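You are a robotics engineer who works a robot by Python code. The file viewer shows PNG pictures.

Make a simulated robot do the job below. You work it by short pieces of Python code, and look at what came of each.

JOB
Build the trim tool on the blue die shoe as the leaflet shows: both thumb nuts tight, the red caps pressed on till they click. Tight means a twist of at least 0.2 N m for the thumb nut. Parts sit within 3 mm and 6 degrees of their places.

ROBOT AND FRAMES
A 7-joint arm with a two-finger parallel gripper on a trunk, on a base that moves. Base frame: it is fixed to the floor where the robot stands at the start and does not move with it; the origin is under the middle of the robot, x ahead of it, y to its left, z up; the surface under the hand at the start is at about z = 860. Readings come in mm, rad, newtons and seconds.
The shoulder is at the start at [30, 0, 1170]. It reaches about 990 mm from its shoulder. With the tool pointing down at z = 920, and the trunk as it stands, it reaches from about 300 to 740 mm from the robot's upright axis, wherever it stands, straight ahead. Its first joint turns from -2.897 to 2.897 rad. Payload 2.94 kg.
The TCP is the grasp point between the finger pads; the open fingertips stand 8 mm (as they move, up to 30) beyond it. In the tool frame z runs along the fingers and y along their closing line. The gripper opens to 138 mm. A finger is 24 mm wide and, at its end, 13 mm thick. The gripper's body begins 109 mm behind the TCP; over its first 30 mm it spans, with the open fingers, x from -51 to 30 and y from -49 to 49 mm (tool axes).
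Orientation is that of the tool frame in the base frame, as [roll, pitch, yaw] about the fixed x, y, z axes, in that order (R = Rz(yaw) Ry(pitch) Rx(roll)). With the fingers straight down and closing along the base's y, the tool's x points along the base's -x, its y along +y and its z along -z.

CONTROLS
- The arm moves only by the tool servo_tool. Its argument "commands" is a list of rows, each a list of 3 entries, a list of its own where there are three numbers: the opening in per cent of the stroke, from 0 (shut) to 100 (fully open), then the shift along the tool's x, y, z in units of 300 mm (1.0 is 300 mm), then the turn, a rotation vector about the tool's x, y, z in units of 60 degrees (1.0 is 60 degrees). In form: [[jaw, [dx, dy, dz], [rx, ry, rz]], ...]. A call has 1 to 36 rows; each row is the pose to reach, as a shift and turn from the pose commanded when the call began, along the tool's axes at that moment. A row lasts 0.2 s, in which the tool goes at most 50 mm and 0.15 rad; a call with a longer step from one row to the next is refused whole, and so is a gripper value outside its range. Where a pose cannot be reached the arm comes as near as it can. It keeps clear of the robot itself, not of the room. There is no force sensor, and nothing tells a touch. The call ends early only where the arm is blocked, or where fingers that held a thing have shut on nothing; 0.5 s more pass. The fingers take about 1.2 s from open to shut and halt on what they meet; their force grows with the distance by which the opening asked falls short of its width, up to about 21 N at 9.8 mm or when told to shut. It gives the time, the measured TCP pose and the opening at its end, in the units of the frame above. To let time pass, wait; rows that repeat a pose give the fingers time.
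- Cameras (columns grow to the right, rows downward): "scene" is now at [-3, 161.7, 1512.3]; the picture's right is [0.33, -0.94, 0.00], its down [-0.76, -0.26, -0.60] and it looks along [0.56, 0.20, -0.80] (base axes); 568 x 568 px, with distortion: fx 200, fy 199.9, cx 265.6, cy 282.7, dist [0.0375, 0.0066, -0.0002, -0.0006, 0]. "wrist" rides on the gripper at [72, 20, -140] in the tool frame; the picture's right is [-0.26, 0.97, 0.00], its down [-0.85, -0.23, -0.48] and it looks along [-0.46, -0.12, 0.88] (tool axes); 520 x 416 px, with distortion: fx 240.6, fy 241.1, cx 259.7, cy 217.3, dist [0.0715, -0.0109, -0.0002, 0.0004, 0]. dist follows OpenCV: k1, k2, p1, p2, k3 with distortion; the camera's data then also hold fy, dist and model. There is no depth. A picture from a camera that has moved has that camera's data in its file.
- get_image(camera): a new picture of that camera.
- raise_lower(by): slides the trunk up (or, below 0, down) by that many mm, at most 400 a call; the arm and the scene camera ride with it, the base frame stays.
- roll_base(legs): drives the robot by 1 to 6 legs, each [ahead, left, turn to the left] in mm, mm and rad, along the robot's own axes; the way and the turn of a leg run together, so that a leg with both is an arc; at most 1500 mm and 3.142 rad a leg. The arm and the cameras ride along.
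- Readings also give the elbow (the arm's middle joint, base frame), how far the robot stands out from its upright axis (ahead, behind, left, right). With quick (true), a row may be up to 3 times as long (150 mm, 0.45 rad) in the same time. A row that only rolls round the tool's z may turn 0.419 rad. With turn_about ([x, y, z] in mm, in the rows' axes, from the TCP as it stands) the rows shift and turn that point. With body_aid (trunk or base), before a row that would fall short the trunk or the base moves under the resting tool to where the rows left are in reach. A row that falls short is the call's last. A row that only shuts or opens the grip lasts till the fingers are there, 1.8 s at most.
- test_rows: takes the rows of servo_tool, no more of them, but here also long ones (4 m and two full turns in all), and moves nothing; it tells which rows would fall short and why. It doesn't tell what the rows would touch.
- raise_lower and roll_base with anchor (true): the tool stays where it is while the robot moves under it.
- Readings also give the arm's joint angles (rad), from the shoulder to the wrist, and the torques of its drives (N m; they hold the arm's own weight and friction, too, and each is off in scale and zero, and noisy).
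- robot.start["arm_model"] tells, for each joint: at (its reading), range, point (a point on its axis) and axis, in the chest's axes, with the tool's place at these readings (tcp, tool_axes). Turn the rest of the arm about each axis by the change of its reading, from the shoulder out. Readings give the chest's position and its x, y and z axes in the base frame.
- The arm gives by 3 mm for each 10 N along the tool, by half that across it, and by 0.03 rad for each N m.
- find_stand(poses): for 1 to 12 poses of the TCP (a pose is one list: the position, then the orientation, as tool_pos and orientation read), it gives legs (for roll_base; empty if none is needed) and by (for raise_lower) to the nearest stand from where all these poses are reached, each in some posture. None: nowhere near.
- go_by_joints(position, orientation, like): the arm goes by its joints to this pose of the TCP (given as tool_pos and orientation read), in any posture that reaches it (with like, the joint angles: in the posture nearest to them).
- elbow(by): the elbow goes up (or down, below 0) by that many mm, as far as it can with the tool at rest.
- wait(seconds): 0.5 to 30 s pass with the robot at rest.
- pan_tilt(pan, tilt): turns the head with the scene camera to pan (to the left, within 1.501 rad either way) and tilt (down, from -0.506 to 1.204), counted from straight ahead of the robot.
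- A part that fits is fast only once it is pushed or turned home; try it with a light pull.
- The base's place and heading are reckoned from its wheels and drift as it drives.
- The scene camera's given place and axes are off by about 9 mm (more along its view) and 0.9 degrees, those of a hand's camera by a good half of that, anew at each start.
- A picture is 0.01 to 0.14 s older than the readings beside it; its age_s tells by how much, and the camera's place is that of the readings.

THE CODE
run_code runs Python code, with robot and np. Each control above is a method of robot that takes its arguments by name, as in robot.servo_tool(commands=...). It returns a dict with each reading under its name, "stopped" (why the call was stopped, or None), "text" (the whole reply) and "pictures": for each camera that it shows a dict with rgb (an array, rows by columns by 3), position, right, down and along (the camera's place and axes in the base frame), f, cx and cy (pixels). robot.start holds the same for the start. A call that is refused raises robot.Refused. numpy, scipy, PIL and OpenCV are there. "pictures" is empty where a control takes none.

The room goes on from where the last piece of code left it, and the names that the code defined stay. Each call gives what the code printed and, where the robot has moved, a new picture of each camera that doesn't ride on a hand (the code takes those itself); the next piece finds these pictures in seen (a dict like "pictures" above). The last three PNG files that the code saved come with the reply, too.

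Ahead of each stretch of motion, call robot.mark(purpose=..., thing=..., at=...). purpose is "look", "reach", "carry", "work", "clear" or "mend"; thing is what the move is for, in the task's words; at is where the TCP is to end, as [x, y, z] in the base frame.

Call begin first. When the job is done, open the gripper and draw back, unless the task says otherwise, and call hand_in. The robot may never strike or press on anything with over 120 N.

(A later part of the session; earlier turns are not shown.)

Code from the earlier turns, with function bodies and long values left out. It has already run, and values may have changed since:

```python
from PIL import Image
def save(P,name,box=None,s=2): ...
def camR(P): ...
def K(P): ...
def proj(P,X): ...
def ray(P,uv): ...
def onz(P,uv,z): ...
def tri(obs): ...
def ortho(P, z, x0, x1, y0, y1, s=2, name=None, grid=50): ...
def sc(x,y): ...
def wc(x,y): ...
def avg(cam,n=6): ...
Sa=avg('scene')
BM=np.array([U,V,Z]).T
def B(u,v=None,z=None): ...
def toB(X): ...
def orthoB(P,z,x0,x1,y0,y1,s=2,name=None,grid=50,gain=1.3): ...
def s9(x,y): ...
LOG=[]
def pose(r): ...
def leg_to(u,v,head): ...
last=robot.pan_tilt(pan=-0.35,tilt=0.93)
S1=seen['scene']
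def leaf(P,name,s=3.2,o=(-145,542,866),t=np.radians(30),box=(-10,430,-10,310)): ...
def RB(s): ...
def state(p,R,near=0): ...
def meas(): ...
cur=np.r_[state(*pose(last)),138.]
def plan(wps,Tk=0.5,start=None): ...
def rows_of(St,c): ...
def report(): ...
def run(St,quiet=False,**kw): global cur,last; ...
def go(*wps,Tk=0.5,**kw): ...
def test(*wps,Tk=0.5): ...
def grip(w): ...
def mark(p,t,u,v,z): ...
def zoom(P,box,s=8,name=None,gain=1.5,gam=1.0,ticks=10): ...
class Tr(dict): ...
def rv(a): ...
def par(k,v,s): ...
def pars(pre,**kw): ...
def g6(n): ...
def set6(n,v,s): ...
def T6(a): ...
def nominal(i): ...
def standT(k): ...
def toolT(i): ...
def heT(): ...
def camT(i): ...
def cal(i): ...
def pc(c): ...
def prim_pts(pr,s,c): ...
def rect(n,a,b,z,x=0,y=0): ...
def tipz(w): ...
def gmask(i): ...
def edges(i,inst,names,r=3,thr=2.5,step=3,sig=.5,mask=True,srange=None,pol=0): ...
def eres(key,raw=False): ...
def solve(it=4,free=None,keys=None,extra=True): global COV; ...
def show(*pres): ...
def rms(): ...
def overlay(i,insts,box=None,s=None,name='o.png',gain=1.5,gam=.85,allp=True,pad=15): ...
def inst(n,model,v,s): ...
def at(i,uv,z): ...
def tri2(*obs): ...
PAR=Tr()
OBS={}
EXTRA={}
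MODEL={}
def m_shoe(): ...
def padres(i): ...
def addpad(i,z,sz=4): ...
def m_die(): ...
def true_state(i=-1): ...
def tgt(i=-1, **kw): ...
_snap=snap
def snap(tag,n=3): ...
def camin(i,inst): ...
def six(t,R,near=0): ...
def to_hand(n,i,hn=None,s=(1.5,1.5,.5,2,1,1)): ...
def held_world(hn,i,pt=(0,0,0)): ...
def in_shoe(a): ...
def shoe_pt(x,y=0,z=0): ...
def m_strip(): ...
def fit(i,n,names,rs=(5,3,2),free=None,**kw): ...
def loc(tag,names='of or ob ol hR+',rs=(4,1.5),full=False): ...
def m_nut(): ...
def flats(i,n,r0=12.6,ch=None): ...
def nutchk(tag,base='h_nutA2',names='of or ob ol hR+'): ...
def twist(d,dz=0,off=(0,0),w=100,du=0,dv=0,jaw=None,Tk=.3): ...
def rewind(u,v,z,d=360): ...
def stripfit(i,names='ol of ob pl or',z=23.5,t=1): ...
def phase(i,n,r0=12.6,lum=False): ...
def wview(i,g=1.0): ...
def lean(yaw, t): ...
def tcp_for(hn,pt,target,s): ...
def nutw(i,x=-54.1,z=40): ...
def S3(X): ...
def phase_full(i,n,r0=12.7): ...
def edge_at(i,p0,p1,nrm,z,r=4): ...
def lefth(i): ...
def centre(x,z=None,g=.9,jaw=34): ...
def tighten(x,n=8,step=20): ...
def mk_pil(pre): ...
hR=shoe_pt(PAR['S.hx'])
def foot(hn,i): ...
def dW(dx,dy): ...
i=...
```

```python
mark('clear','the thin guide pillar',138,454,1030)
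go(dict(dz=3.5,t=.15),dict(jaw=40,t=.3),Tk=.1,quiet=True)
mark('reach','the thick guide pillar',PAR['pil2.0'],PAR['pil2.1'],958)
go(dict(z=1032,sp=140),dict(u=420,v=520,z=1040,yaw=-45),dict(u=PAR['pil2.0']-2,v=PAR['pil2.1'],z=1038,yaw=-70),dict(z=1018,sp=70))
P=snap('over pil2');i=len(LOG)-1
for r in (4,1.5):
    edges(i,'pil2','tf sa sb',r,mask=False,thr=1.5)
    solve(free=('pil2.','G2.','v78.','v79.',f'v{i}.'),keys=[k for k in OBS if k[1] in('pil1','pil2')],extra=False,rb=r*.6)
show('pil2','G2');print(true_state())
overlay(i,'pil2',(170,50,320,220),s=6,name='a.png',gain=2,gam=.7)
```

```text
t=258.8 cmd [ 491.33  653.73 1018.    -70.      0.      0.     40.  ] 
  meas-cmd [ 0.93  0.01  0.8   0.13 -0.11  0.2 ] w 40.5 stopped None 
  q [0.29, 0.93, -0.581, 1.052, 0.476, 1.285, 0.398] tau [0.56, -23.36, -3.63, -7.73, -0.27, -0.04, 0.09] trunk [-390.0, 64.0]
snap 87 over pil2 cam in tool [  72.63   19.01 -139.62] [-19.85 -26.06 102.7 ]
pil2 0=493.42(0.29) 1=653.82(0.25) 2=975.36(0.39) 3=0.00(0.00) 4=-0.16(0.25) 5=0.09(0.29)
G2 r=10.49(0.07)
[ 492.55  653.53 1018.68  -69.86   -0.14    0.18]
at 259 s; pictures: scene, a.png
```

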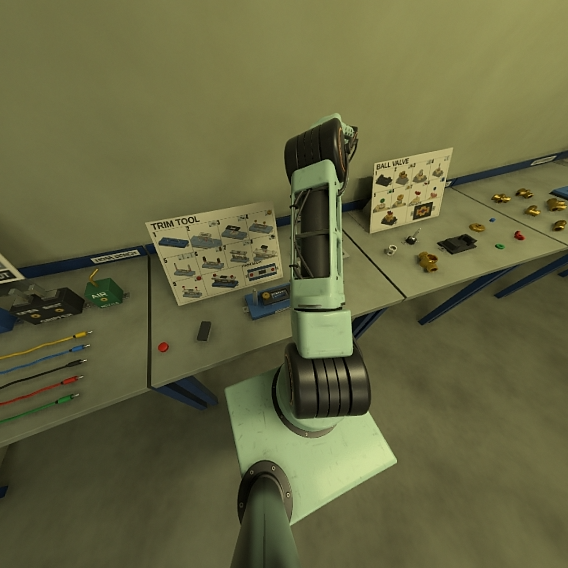

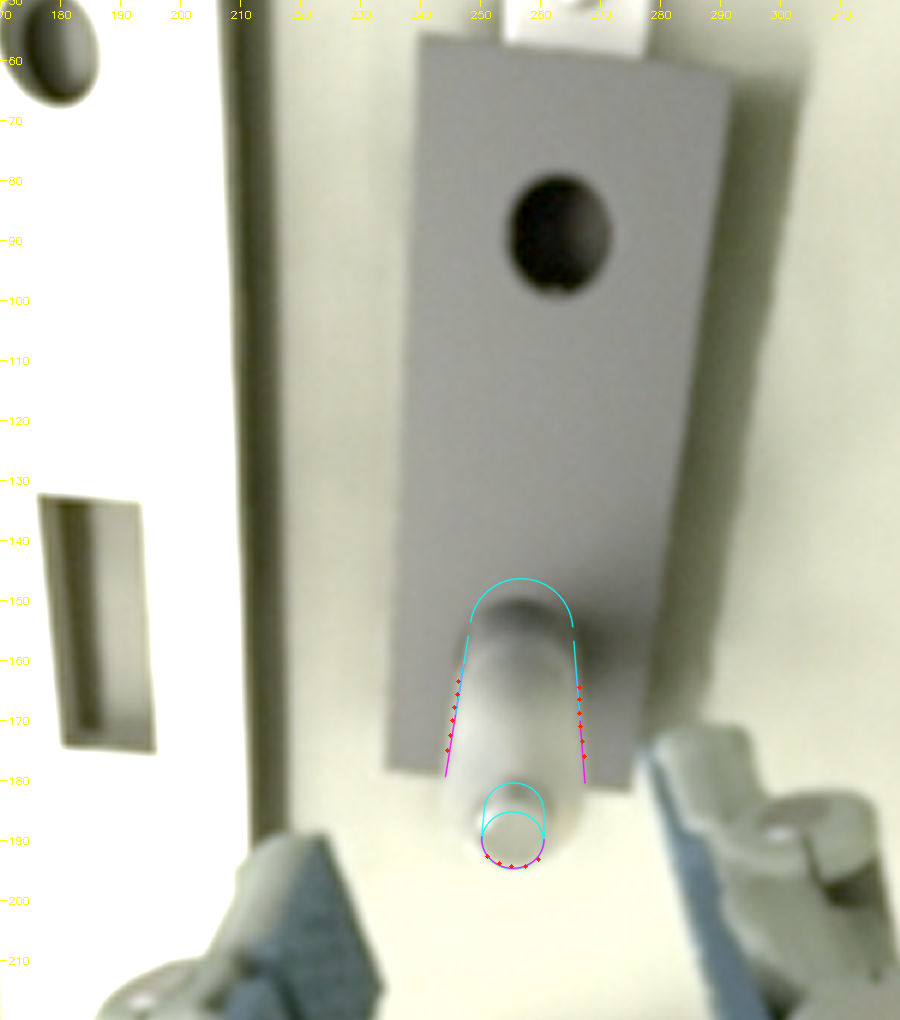

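```python
go(tgt(u=PAR['pil2.0'],v=PAR['pil2.1'],z=1005,yaw=-70,sp=50),tgt(z=959,sp=80),Tk=.3)
P=snap('at pil2');i=len(LOG)-1
for r in (3,1.5):
    edges(i,'pil2','tf sa sb',r,mask=False,thr=1.5)
    solve(free=('pil2.','G2.','v78.','v79.','v87.',f'v{i}.'),keys=[k for k in OBS if k[1] in('pil1','pil2')],extra=False,rb=r*.6)
show('pil2');s=true_state();print(s)
go(dict(du=.8*(PAR['pil2.0']-s[0]),dv=.8*(PAR['pil2.1']-s[1]),jaw=32,t=.15),Tk=.05,quiet=True);grip(0)
P=snap('pil2 gripped');j=len(LOG)-1
to_hand('pil2',i,s=(2,2,.3,0,.2,.3));fit(j,'h_pil2','tf',rs=(3,1.5),mask=False,thr=1.5);show('h_pil2')
Image.fromarray(np.hstack([overlay(i,'pil2',(225,145,285,240),9,None),overlay(j,'h_pil2',(225,145,285,240),9,None)])).save('b.png')
```

```text
t=260.4 cmd [492.21 654.03 958.32 -70.14   0.     0.    40.  ] 
  meas-cmd [ 2.24  0.99 -1.42  0.38 -0.05  0.23] w 40.5 stopped None 
  q [0.286, 1.009, -0.576, 1.098, 0.525, 1.175, 0.365] tau [-0.06, -23.54, -3.84, -7.22, -0.27, -0.1, 0.18] trunk [-390.0, 64.0]
snap 88 at pil2 cam in tool [  73.34   18.74 -139.8 ] [-19.88 -26.05 102.78]
pil2 0=493.46(0.26) 1=653.88(0.20) 2=975.25(0.36) 3=0.00(0.00) 4=-0.17(0.19) 5=0.09(0.27)
[494.61 653.86 957.02 -69.78  -0.08   0.22]
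t=261.7 cmd [491.29 654.05 958.32 -70.14   0.     0.     0.  ] 
  meas-cmd [ 2.94  0.92 -1.32 -0.13 -0.14  0.13] w 21.1 stopped None 
  q [0.281, 1.005, -0.578, 1.107, 0.525, 1.171, 0.374] tau [0.11, -22.53, -3.57, -7.92, -0.27, 0.09, 0.14] trunk [-390.0, 64.0]
snap 89 pil2 gripped cam in tool [  71.99   18.69 -140.81] [-19.85 -25.95 102.75]
h_pil2 0=0.31(0.26) 1=0.11(0.27) 2=18.25(0.30) 3=69.78(0.00) 4=0.09(0.20) 5=-0.13(0.30)
at 262 s; pictures: scene, b.png
```

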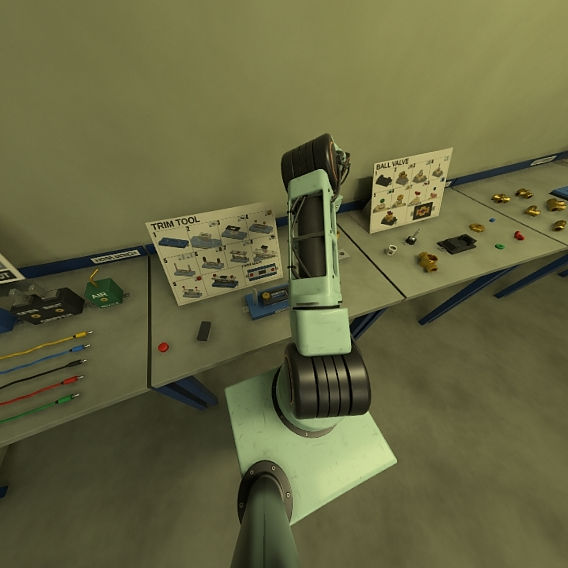

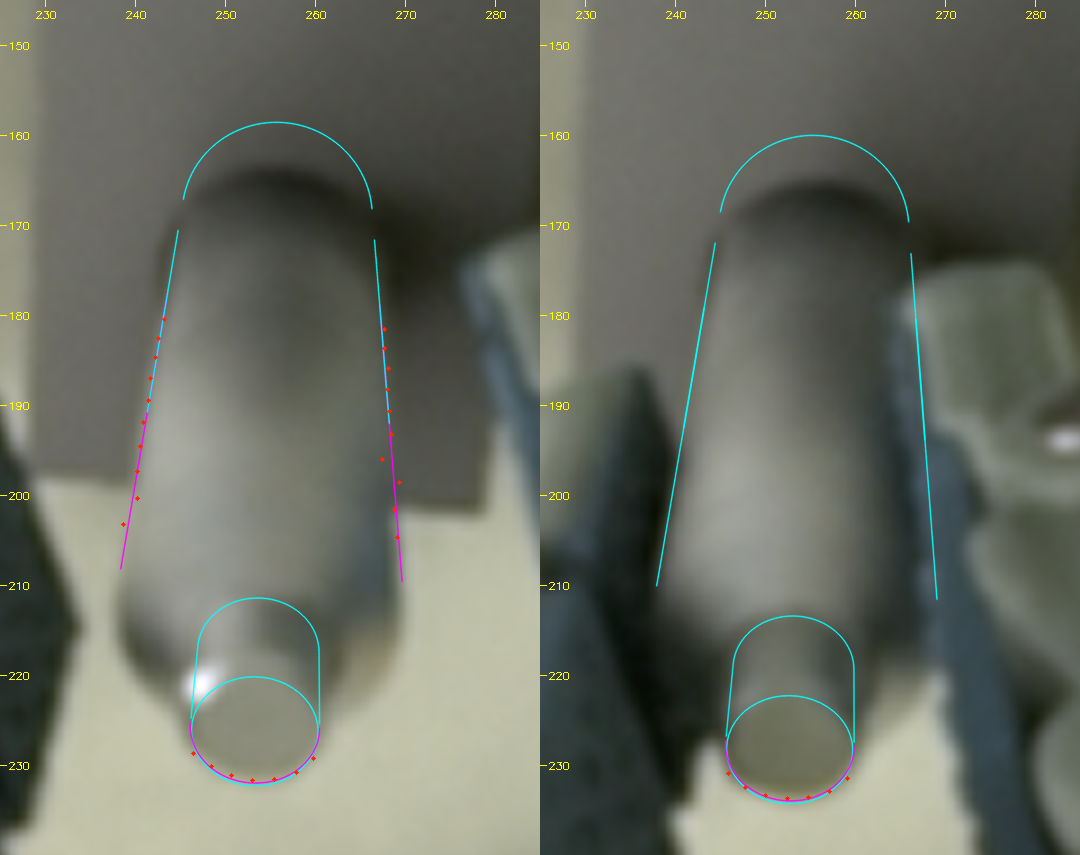

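```python
mark('carry','the thick guide pillar into the right bore',hR[0],hR[1],956)
go(dict(dz=38,sp=55),dict(z=1030,sp=130),dict(u=hR[0]-1.3,v=hR[1],z=1030),dict(z=980,sp=70),Tk=.45)
i=loc('pil2 over bore','of or ob ol')
OBS.pop((89,'h_pil2'));set6('h_pil2',g6('h_pil2'),(.5,.5,.3,0,.6,.6));par('G.L',110.7,0)
for r in (2,1.3):
    edges(i,'h_pil2','bn',r,mask=False,thr=3);edges(i,'h_pil2','la',r,mask=False,thr=1.5);edges(i,'h_pil2','tf',r,mask=False,thr=1)
    solve(free=('h_pil2.',),keys=[(i,'h_pil2')],extra=False,rb=r*.6)
show('h_pil2');a=foot('h_pil2',i)
Image.fromarray(np.hstack([overlay(i,'h_pil2 shoe',(225,145,285,240),9,None),zoom(LOG[i],(225,145,285,240),9)])).save('b.png');overlay(i,'shoe',(0,0,520,416),s=2.2,name='a.png')
```

```text
t=265.6 cmd [325.3  448.76 980.   -70.14   0.     0.     0.  ] 
  meas-cmd [ 1.34  0.16 -2.2  -0.25 -0.04  0.17] w 21.1 stopped None 
  q [-0.119, 0.356, -0.698, 2.197, 0.358, 0.702, 0.391] tau [-0.11, -11.61, -1.79, -6.53, -0.22, -0.1, 0.15] trunk [-390.0, 64.0]
snap 90 pil2 over bore cam in tool [  72.17   19.52 -140.48] [-19.8  -26.03 102.73]
  true-cmd [ 1.14  0.4  -1.89 -0.27 -0.06  0.2 ] res 0.14
h_pil2 0=0.26(0.22) 1=0.05(0.23) 2=18.23(0.28) 3=69.78(0.00) 4=0.36(0.15) 5=0.27(0.18)
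  foot [94.49  0.79  6.46  0.96  0.31 -0.05]
at 266 s; pictures: scene, b.png, a.png
```

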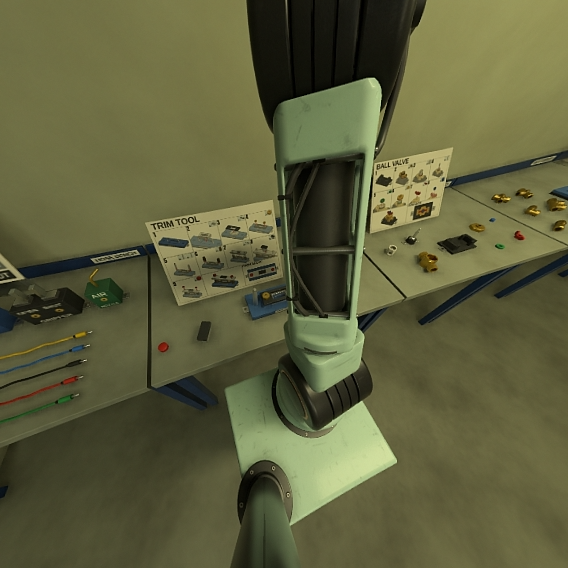

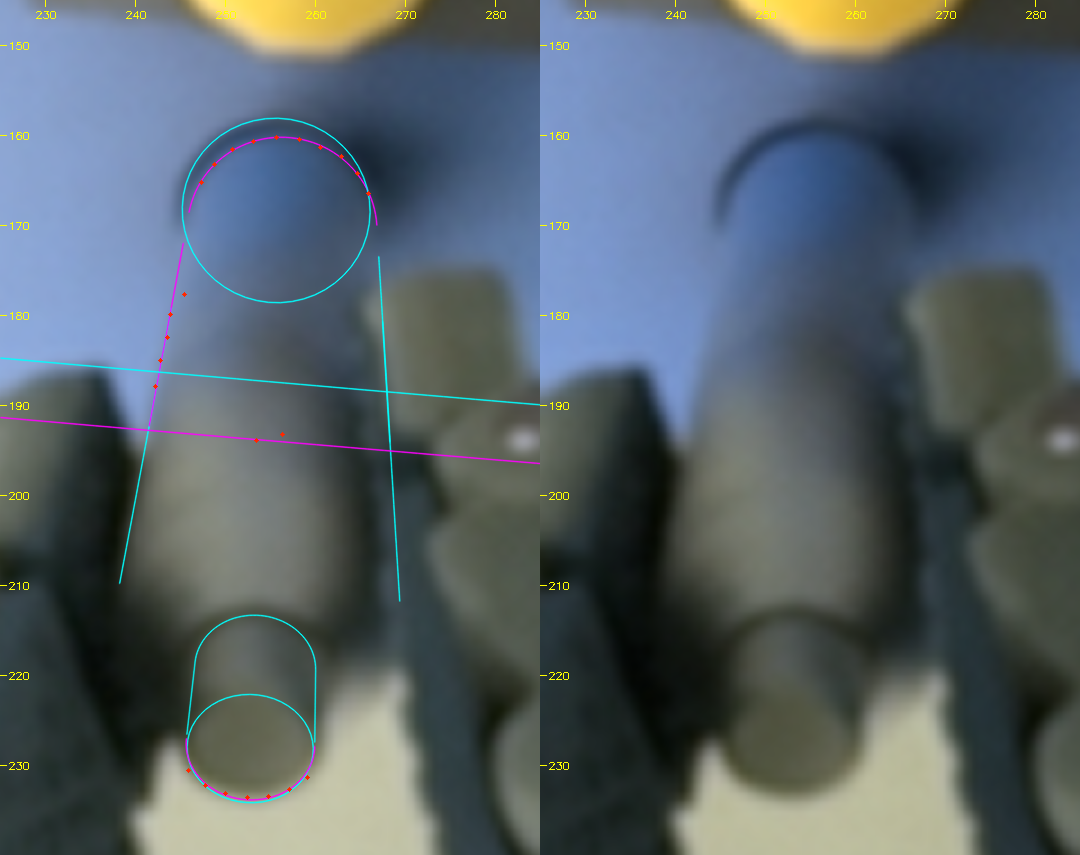

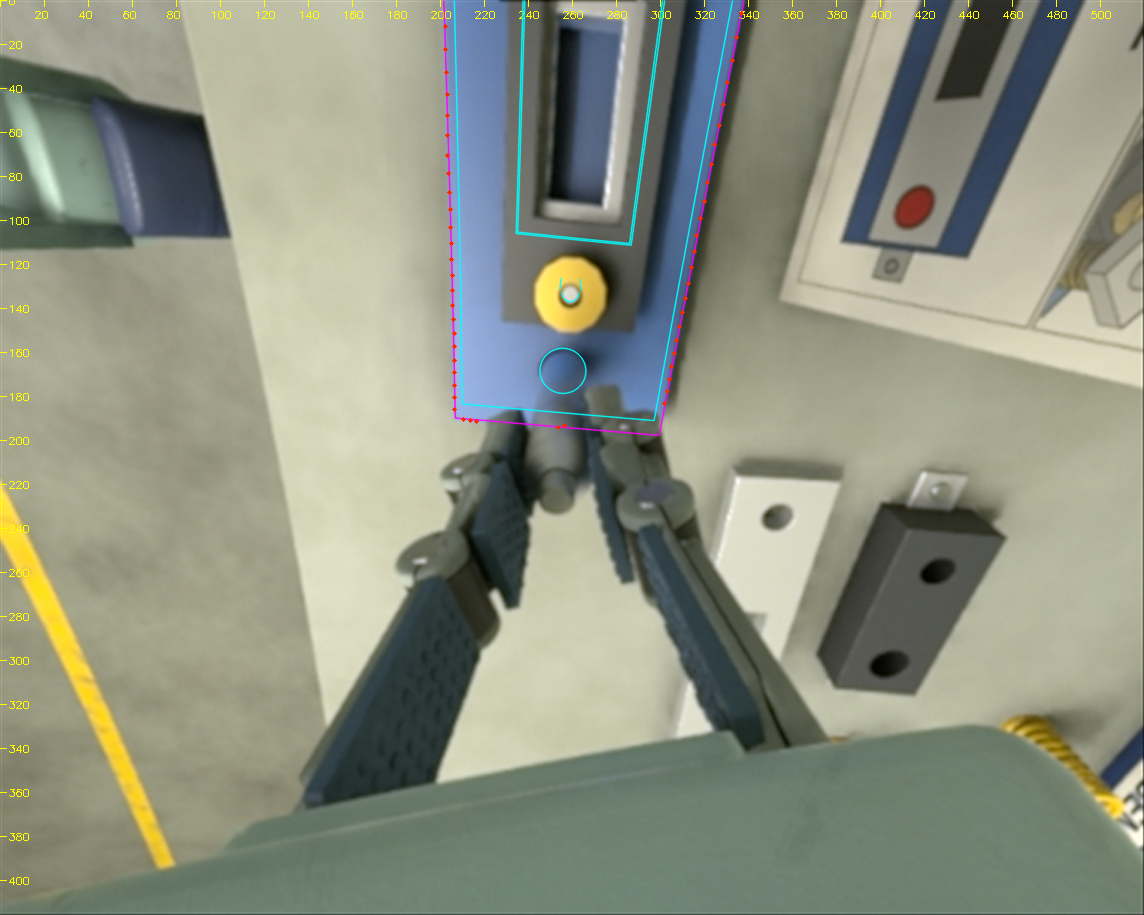

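```python
go(dict(du=0,dv=-.7,dz=-2.5,sp=12),dict(dz=-9,sp=12),Tk=.2)
i=loc('pil2 in','of or ob ol');a=foot('h_pil2',i)
Image.fromarray(np.hstack([zoom(LOG[j],(225,145,285,240),8) for j in (i-1,i)])).save('b.png')
```

```text
t=267.1 cmd [325.3  448.06 968.5  -70.14   0.     0.     0.  ] 
  meas-cmd [ 0.49  0.16 -0.8  -0.13 -0.14  0.13] w 21.1 stopped None 
  q [-0.099, 0.38, -0.679, 2.204, 0.382, 0.675, 0.367] tau [0.89, -11.9, -1.64, -6.99, -0.14, 0.16, 0.11] trunk [-390.0, 64.0]
snap 91 pil2 in cam in tool [  71.79   19.61 -140.32] [-19.97 -26.07 102.74]
  true-cmd [ 0.76  0.84 -0.66 -0.16 -0.11  0.09] res 0.1
  foot [94.3   0.45 -3.81  1.07  0.27 -0.15]
at 267 s; pictures: scene, b.png
```

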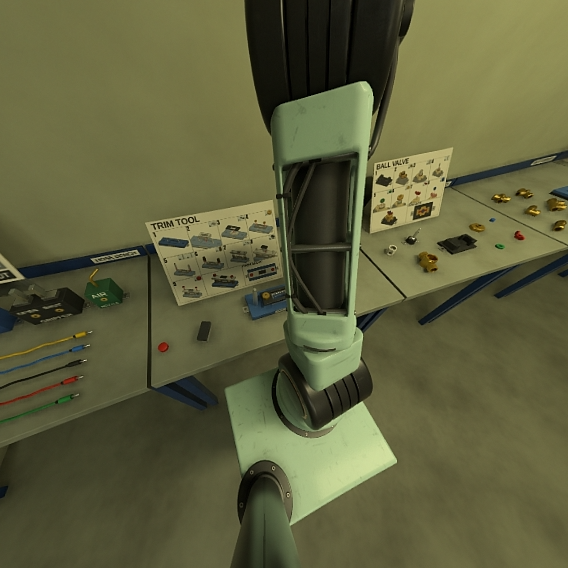

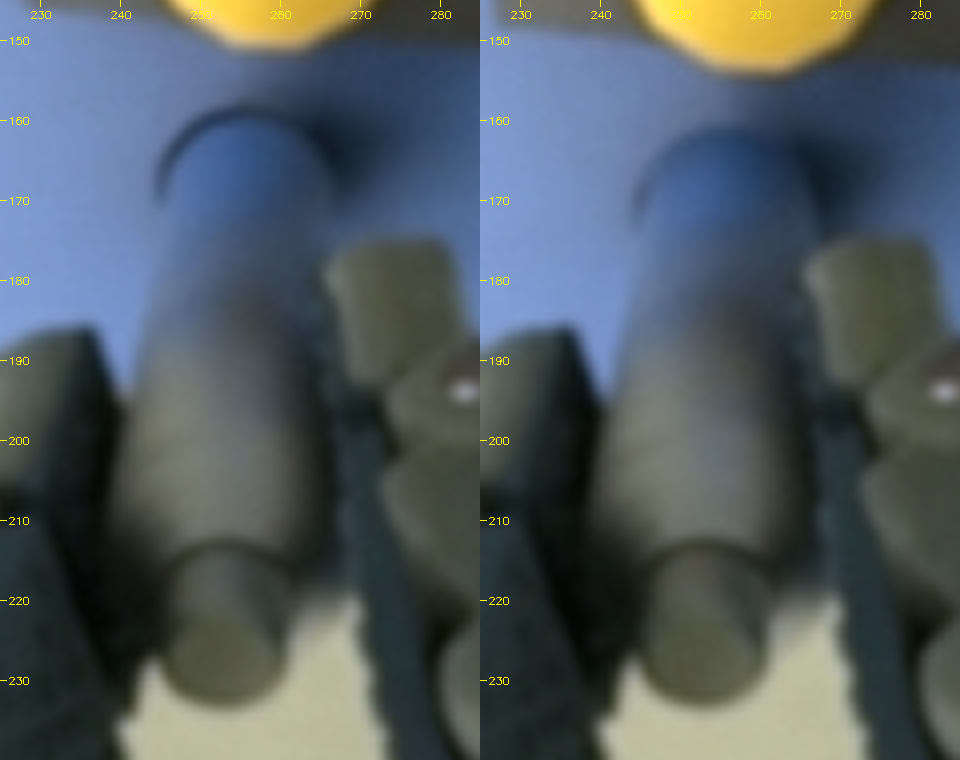

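```python
go(dict(dv=-.3,z=956,sp=18),dict(z=950,sp=10),Tk=.2)
i=loc('pil2 down','of or ob ol');a=foot('h_pil2',i);print(true_state())
Image.fromarray(np.hstack([zoom(LOG[j],(225,145,285,240),8) for j in (i-1,i)])).save('b.png')
# springs, from earlier pictures
Image.fromarray(np.hstack([zoom(LOG[78],(40,160,220,340),4),zoom(LOG[87],(230,160,410,340),4)])).save('a.png')
```

```text
t=268.8 cmd [325.3  447.76 950.   -70.14   0.     0.     0.  ] 
  meas-cmd [ 1.94  0.74  5.8  -0.08  0.12  0.1 ] w 21.1 stopped None 
  q [-0.073, 0.408, -0.653, 2.211, 0.417, 0.642, 0.335] tau [1.06, -7.66, -0.22, -2.6, -0.21, -0.13, 0.08] trunk [-390.0, 64.0]
snap 92 pil2 down cam in tool [  72.21   19.91 -139.88] [-19.73 -25.95 102.87]
  true-cmd [ 1.67  0.85  5.67 -0.16  0.09  0.18] res 0.1
  foot [ 95.07   0.5  -15.98   1.07   0.46  -0.06]
[326.97 448.6  955.67 -70.29   0.09   0.18]
at 269 s; pictures: scene, b.png, a.png
```

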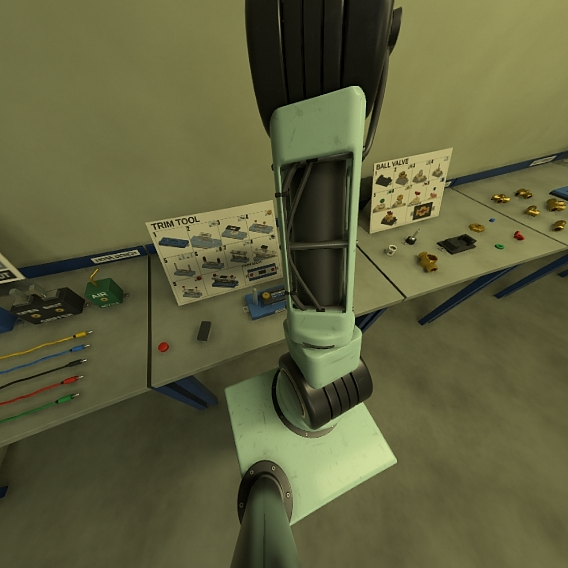

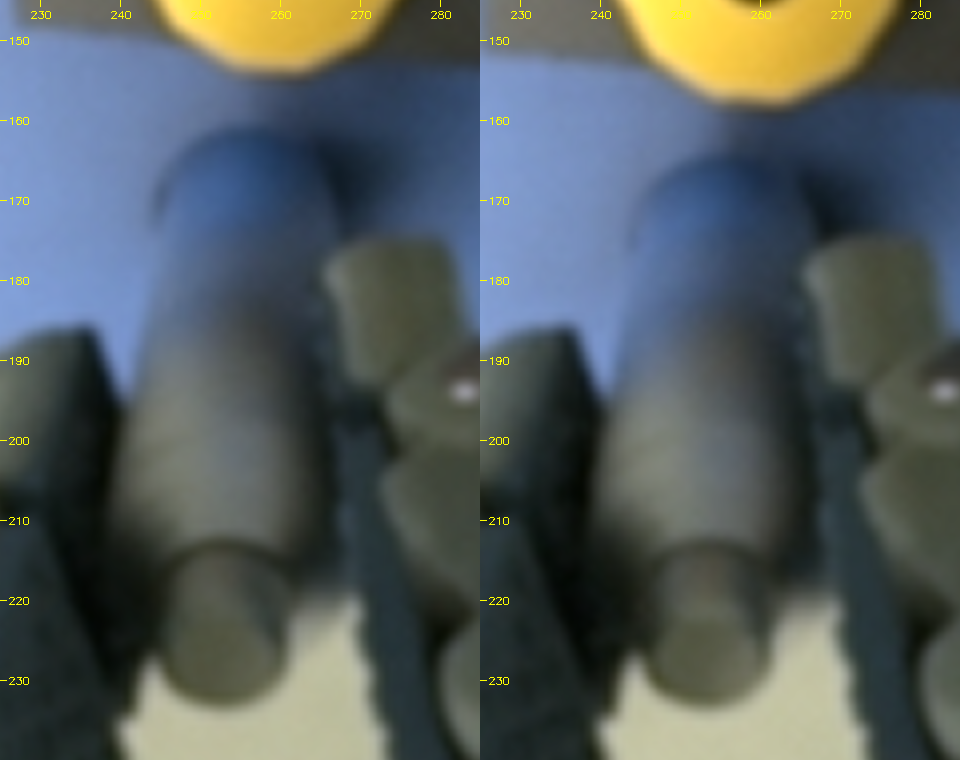

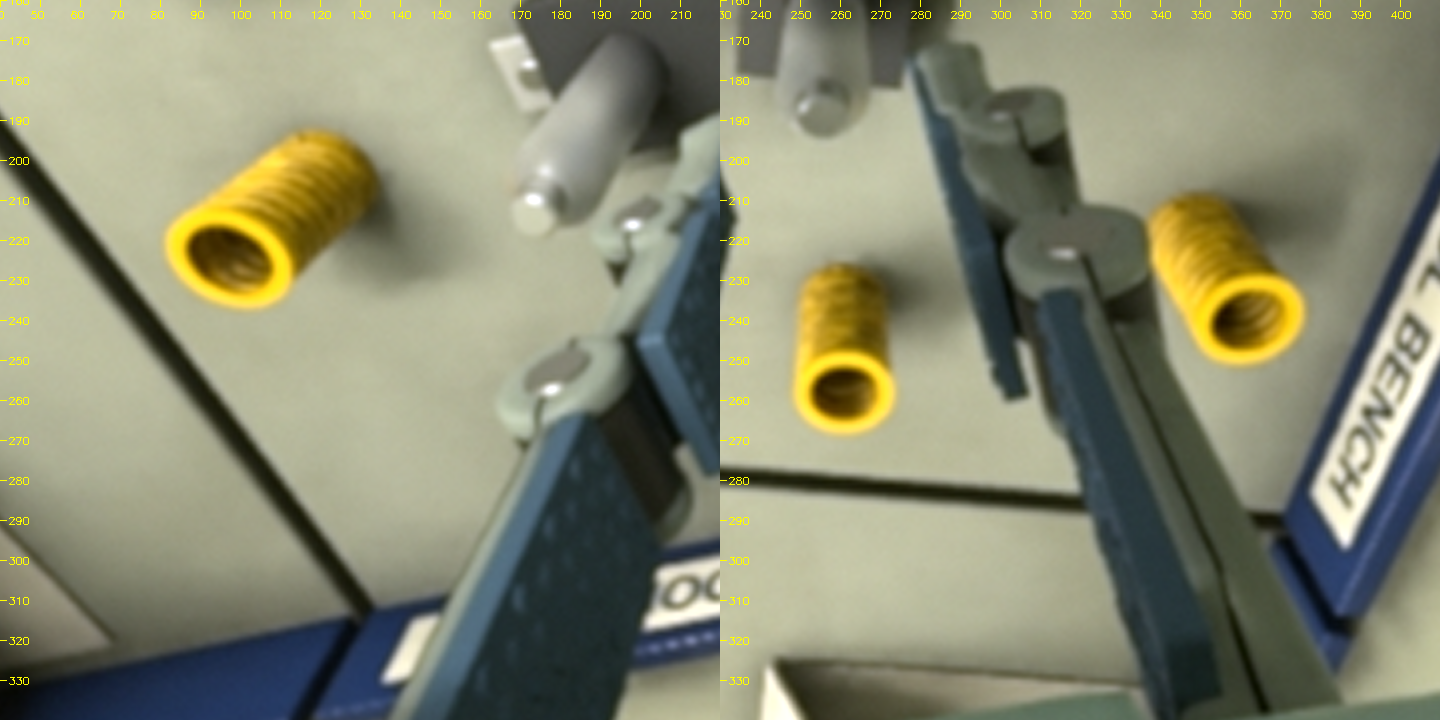

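```python
def mk_spr(pre):
    def m():
        p=lambda k:PAR[pre+'.'+k]
        return dict(top=('C',0,0,0,p('r')),tf=('Cf',0,0,0,p('r')),hole=('C',0,0,0,p('ri')),bn=('Cn',0,0,-p('h'),p('r')),sa=('S',0,0,-p('h'),0,p('r'),1),sb=('S',0,0,-p('h'),0,p('r'),-1))
    return m
X,e=tri2((78,(97.5,224.2)),(87,(261,258)));print(X,e)
X2=at(87,(362,239.5),X[2]);print(X2)
for n,pre,x in(('spr1','R1',X),('spr2','R2',X2)):
    MODEL[n]=mk_spr(pre);pars(pre,r=(16,2),ri=(11.5,2),h=(x[2]-860,4));inst(n,n,[*x,0,0,0],(5,5,5,0,0,0))
    EXTRA[n+'_on']=lambda n=n,pre=pre:(PAR[n+'.2']-PAR[pre+'.h']-PAR['T.z'])/.2
def sub(insts,free,**kw): 
    global EXTRA
    E=EXTRA;EXTRA={k:v for k,v in E.items() if k.split('_on')[0] in insts}
    try: solve(free=free,keys=[k for k in OBS if k[1] in insts],**kw)
    finally: EXTRA=E
for r in (3,1.5):
    for j in (3,78,79,87,88):
        for n in('spr1','spr2'): edges(j,n,'tf hole+ bn sa sb',r)
    sub(('spr1','spr2'),('spr','R1.','R2.'),rb=r*.6)
show('spr1','R1','spr2','R2');print([k for k in OBS if k[1]=='spr2'])
def m_top():
    p=lambda k:PAR['Q.'+k]
    d=rect('o',p('a'),p('b'),0);d.update(rect('p',p('pa'),p('pb'),0));d.update(rect('u',p('a'),p('b'),-p('h')));d.update(rect('q',p('pa'),p('pb'),-p('h')))
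    d['hL']=('C',-p('hx'),0,0,p('rL'));d['hR']=('C',p('hx'),0,0,p('rR'));return d
MODEL['top']=m_top;pars('Q',a=(118,4),b=(27,2),pa=(25,2),pb=(10.5,2),h=(13,3),hx=(94.4,.3),rL=(8.5,1),rR=(11,1))
inst('top','top',[496,571,873,0,0,0],(8,8,5,3,.03,.03));EXTRA['top_on']=lambda:(PAR['top.2']-PAR['Q.h']-PAR['T.z'])/.2
for r in (6,3,1.5):
    for j in (3,10,78,87,90): edges(j,'top','hL+ hR+',r)
    if r<5:
        for j,nm in((3,'ob or pf'),(78,'ob ol of pf pb pl pr'),(87,'of ob pf pb pl pr'),(10,'ol ob')): edges(j,'top',nm,r)
    sub(('top',),('top.','Q.'),rb=r*.6)
show('top','Q');overlay(78,'top spr1 spr2',(0,0,400,330),s=3,name='a.png',gain=1.1)
```

```text
[612.94 667.63 911.99] [array([ 0.1, -0. ]), array([-0. ,  0.1])]
[574.71 788.31 911.99]
spr1 0=611.87(0.15) 1=667.41(0.08) 2=914.37(0.18) 3=0.00(0.00) 4=0.00(0.00) 5=0.00(0.00)
R1 r=15.55(0.07) ri=10.88(0.11) h=54.70(0.21)
spr2 0=573.35(0.49) 1=786.88(0.41) 2=915.38(0.63) 3=0.00(0.00) 4=0.00(0.00) 5=0.00(0.00)
R2 r=15.47(0.26) ri=11.02(0.23) h=55.42(0.62)
[(87, 'spr2'), (88, 'spr2'), (3, 'spr2')]
top 0=498.18(0.08) 1=571.08(0.06) 2=872.04(0.16) 3=0.10(0.05) 4=-0.00(0.03) 5=-0.01(0.03)
Q a=117.86(0.14) b=27.12(0.08) pa=25.57(0.12) pb=10.46(0.09) h=12.11(0.25) hx=94.16(0.11) rL=8.41(0.08) rR=10.85(0.15)
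at 269 s; pictures: a.png
```

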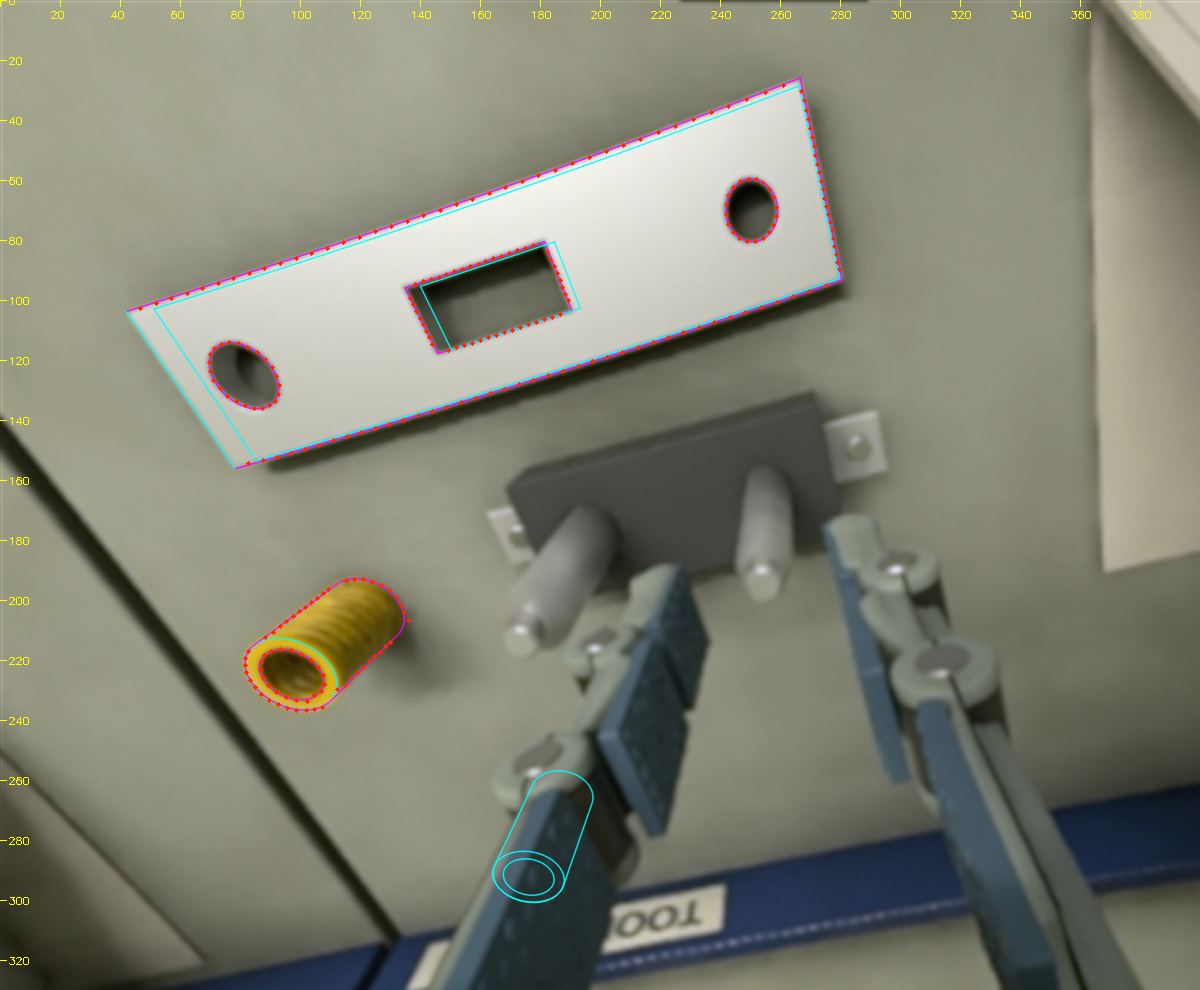

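```python
ts,Rs=standT(0)
for n,uv in(('leg foot',sc(955,805)),('next leg',(884/2.2,647/2.2))): print(n,Rs@toB(onz(Sa,uv,0))+ts)
print('S1 leg',toB(onz(S1,(420,324),0)),toB(onz(S1,(217,404),0)), toB(np.r_[last['robot x, y, heading'][:2],0]),last['robot x, y, heading'])
save(LOG[43],'a.png',None,2);save(LOG[35],'b.png',None,2);save(S1,'c.png',(150,200,568,480),3)
```

```text
leg foot [628.49 338.97   0.18]
next leg [1459.15  315.82    0.31]
S1 leg [1445.93  317.32    0.  ] [-199.54  345.75    0.  ] [141.24  94.41   0.  ] [169.1, -16.4, 0.876]
at 269 s; pictures: a.png, b.png, c.png
```

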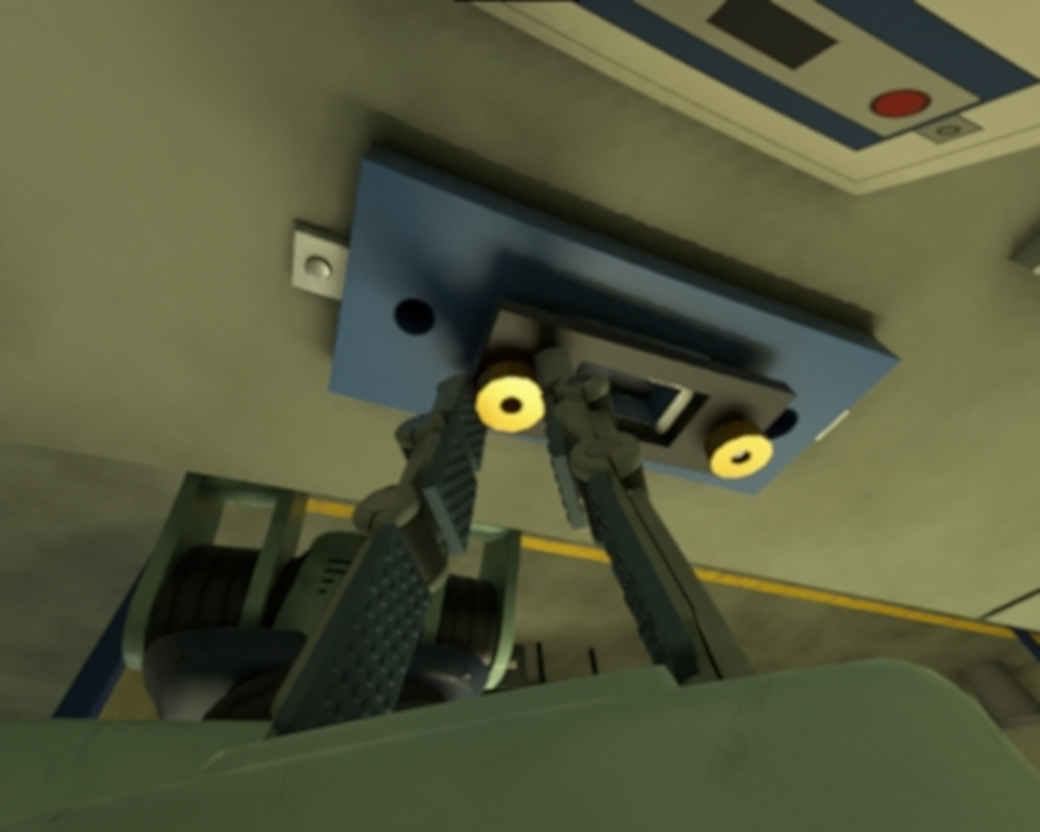

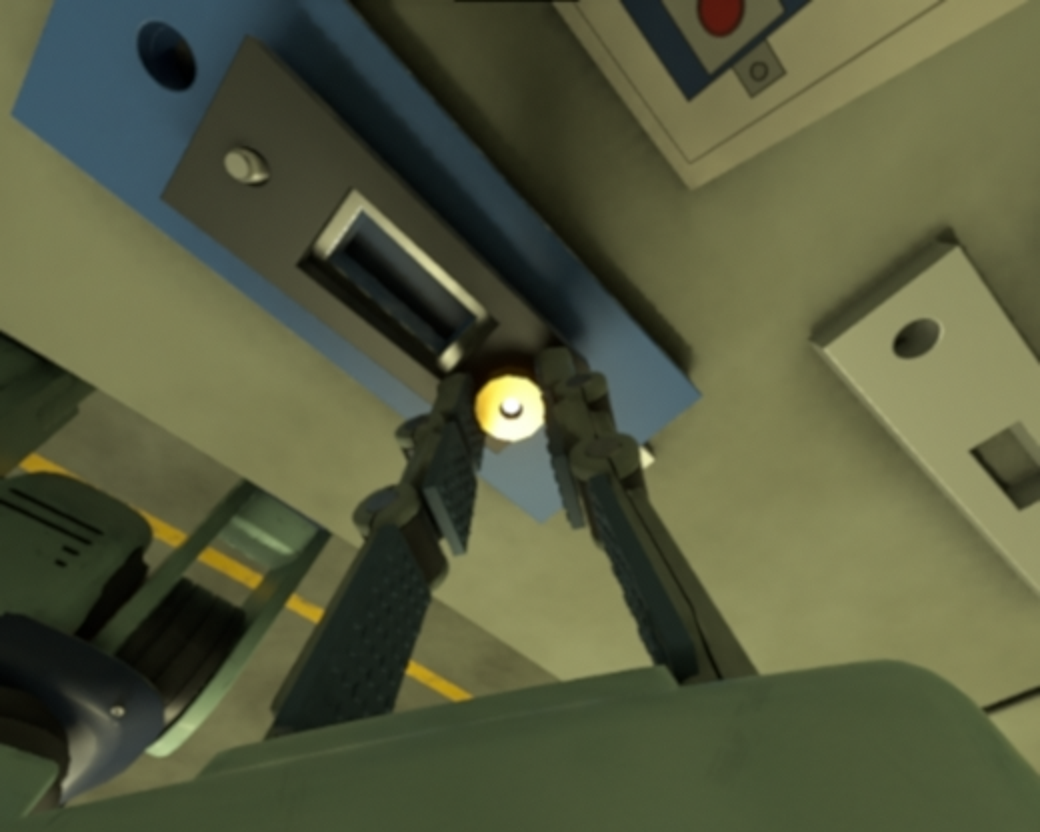

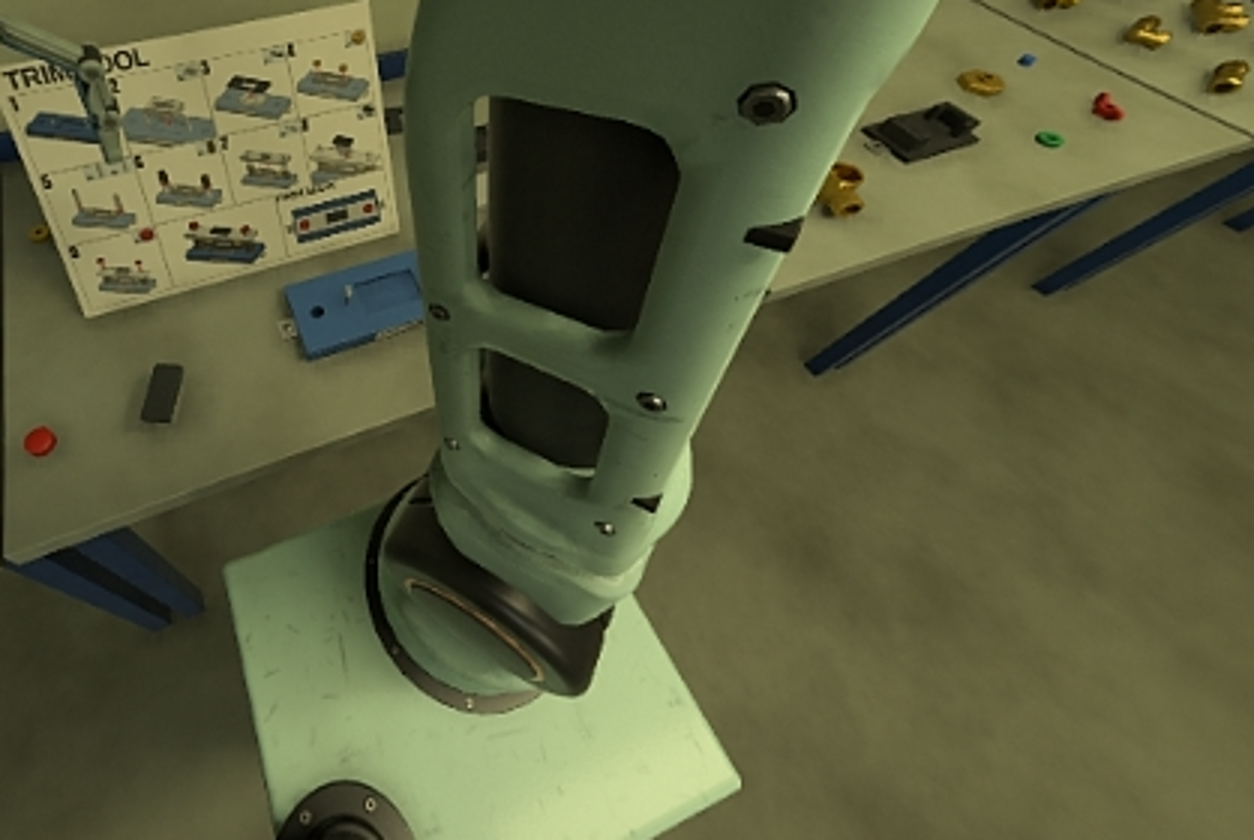

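```python
mark('clear','the thick guide pillar',326,448,1035)
go(dict(dz=5.2,t=.2),dict(jaw=44,t=.3),dict(z=1035,jaw=54,sp=140),Tk=.2)
P=snap('before roll');i=len(LOG)-1
for r in (4,1.5): edges(i,'shoe','of or ob ol',r);solve(free=(f'v{i}.',),keys=[(i,'shoe')],extra=False,rb=r*.6)
save(P,'b.png',None,2)
o0=np.array(last['robot x, y, heading']);off0=true_state()-cur[:6]
mark('reach','the yellow springs',503,455,1035)
last=robot.roll_base(legs=[[8,-177,0]]);print(last['text']);STAND=2
set6('st2',[0]*6,[10,10,.4,1.5,.04,.04])
P=_snap('after roll 2');i=len(LOG)-1;p,R=nominal(i)
cur=np.r_[state(B(p),BM@R,cur[3])-off0*.5,54.];P['cmd']=cur.copy();print(cur,off0)
overlay(i,'top shoe spr1 spr2',(0,0,520,416),s=2.4,name='a.png',gain=1.1)
```

```text
t=271.0 cmd [ 325.3   447.76 1035.    -70.14    0.      0.     54.  ] 
  meas-cmd [ 0.78  1.21 -1.6  -0.08  0.27  0.04] w 55.3 stopped None 
  q [-0.194, 0.225, -0.763, 2.15, 0.213, 0.838, 0.515] tau [1.41, -9.17, -0.58, -7.7, -0.12, 0.04, 0.12] trunk [-390.0, 64.0]
snap 93 before roll cam in tool [  71.05   20.72 -141.38] [-19.72 -26.08 102.82]
time_s: 273.3
tool_pos: [680.9, 32.3, 1033.1]
orientation: [3.14, -0.002, 2.803]
gripper_width: 55.3
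joint angles: [-0.194, 0.227, -0.763, 2.15, 0.215, 0.838, 0.515]
joint torques: [0.36, -10.09, -1.17, -7.16, -0.31, -0.13, 0.21]
elbow: [404.1, -26.0, 1514.9]
trunk travel left (down, up): [-390.0, 64.0]
robot x, y, heading: [312.2, -131.7, 0.879]
stands out: [414.0, 283.0, 283.0, 283.0]
chest position: [313.9, -130.2, 1169.8]
chest axes: [[0.6402, 0.7682, -0.0001], [-0.7682, 0.6402, -0.0003], [-0.0002, 0.0003, 1.0]]
head pan, tilt: [-0.353, 0.93]
snap 94 after roll 2 cam in tool [  72.33   19.06 -141.03] [-20.   -26.01 102.75]
[ 506.17  454.93 1034.22  -70.03   -0.03    0.07   54.  ] [ 0.63  1.72 -1.18 -0.14  0.19  0.09]
at 273 s; pictures: scene, b.png, a.png
```

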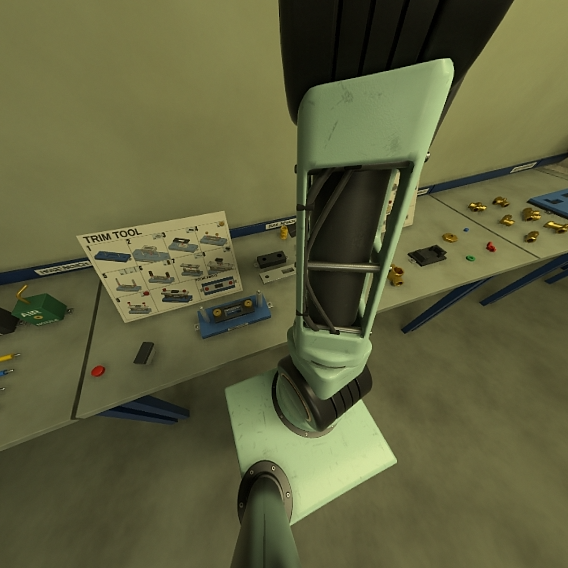

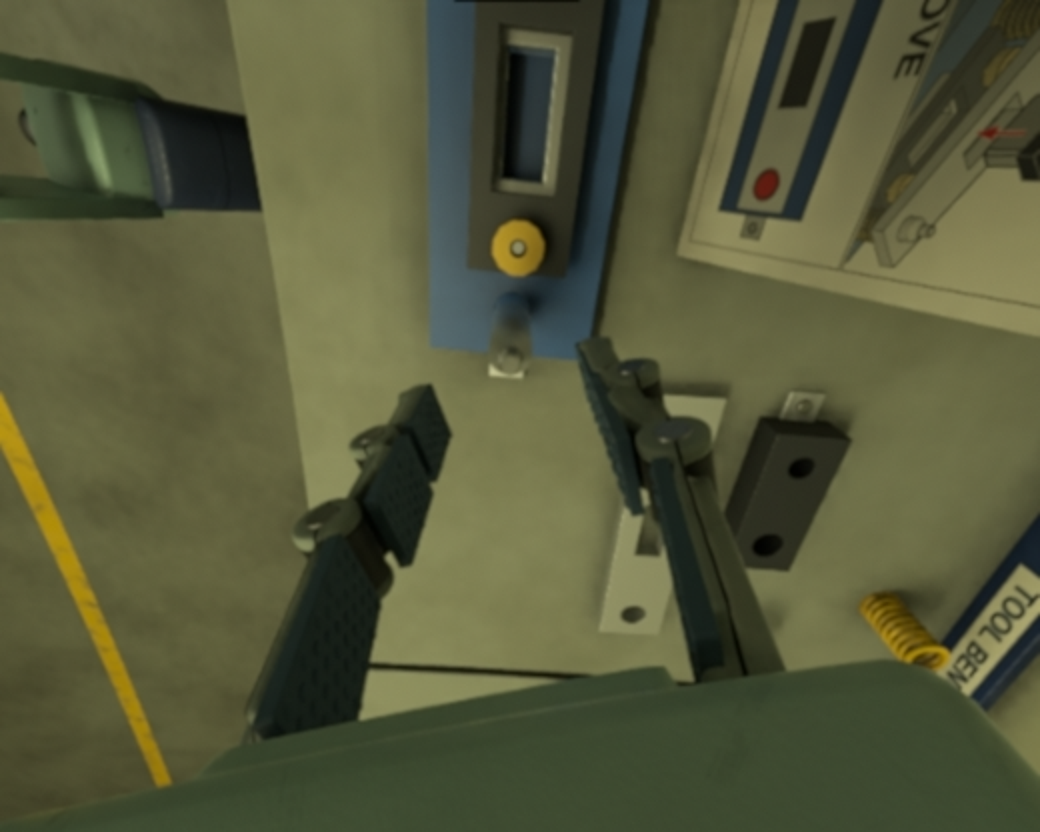

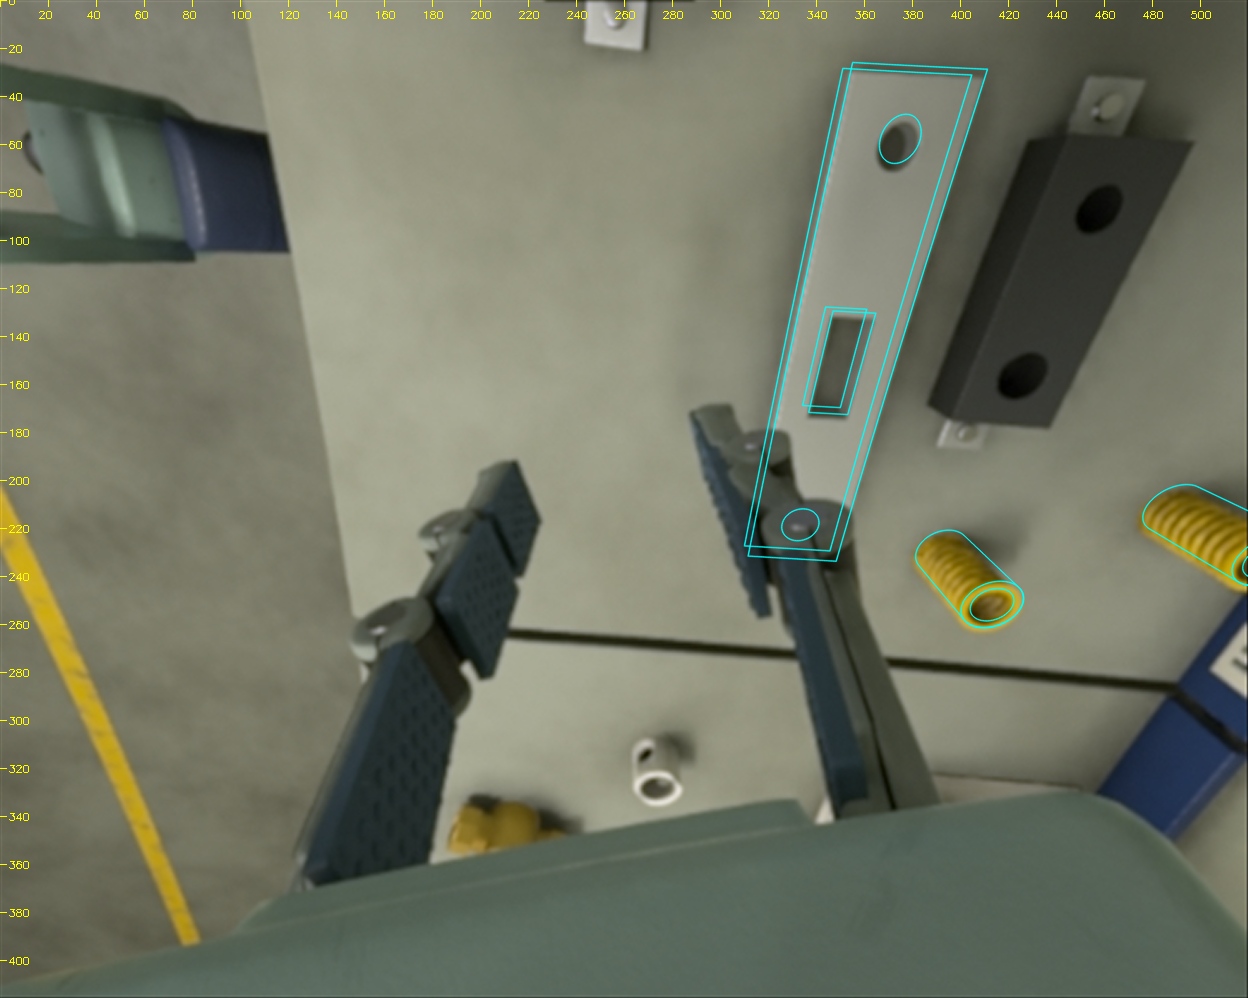

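```python
for r in (4,1.5):
    edges(94,'top','hL+ ol ob pb pl pr',r);edges(94,'spr1','tf hole+ sa sb',r);edges(94,'spr2','sa sb bn',r)
    solve(free=('st2.','v94.'),keys=[k for k in OBS if k[0]==94],extra=False,rb=r*.6)
show('st2','v94')
cur=np.r_[true_state()-off0*np.array([.5,.5,.8,.5,0,.5]),54.];LOG[94]['cmd']=cur.copy();print(cur)
def meas():
    p,R=pose(last);ts,Rs=standT(STAND);return np.r_[state(B(Rs@toB(p)+ts),BM@Rs@BM.T@R,cur[3]),last['gripper_width']]
print('next leaflet corner',at(3,wc(262,768),860),at(87,(241,325),860))
mark('reach','the first spring',PAR['spr1.0'],PAR['spr1.1'],915)
go(dict(u=PAR['spr1.0']-1,v=PAR['spr1.1'],z=995,yaw=-15,tu=0,tv=0,sp=180),dict(z=958,sp=80))
P=snap('over spr1');i=len(LOG)-1
for r in (4,1.5):
    edges(i,'spr1','tf hole+ sa sb',r);edges(i,'top','hR+ or ob',r)
    solve(free=('st2.','v94.',f'v{i}.'),keys=[k for k in OBS if k[0]>=94],extra=False,rb=r*.6)
sub(('spr1',),('spr1.','R1.'));show('st2','spr1','R1');print(true_state())
overlay(i,'top spr1 spr2',(0,0,520,416),s=2.4,name='a.png',gain=1.1)
```

```text
st2 0=-2.19(0.59) 1=-0.98(0.73) 2=0.01(0.35) 3=0.18(0.09) 4=0.01(0.04) 5=0.01(0.04)
v94 0=-0.01(0.50) 1=-0.00(0.50) 2=0.02(0.39) 3=0.00(0.08) 4=0.05(0.07) 5=0.05(0.07)
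[ 503.98  454.79 1034.55  -69.85    0.14    0.13   54.  ]
next leaflet corner [813.9  652.32 860.  ] [810.34 645.49 860.  ]
t=275.9 cmd [610.87 667.41 958.   -15.     0.     0.    54.  ] 
  meas-cmd [ 2.9  -0.42 -0.41  0.1   0.05 -0.09] w 55.3 stopped None 
  q [0.271, 0.888, -0.374, 1.251, 0.332, 1.061, -0.422] tau [0.61, -21.59, -2.47, -7.98, -0.15, -0.03, 0.06] trunk [-390.0, 64.0]
snap 95 over spr1 cam in tool [  72.22   20.86 -140.41] [-19.86 -25.9  102.9 ]
st2 0=-2.68(0.43) 1=-0.86(0.57) 2=-0.27(0.32) 3=0.19(0.07) 4=0.01(0.04) 5=0.03(0.04)
spr1 0=611.84(0.10) 1=667.44(0.07) 2=914.43(0.15) 3=0.00(0.00) 4=0.00(0.00) 5=0.00(0.00)
R1 r=15.56(0.06) ri=10.95(0.09) h=54.74(0.20)
[612.46 667.23 956.68 -14.98   0.02  -0.02]
at 276 s; pictures: scene, a.png
```

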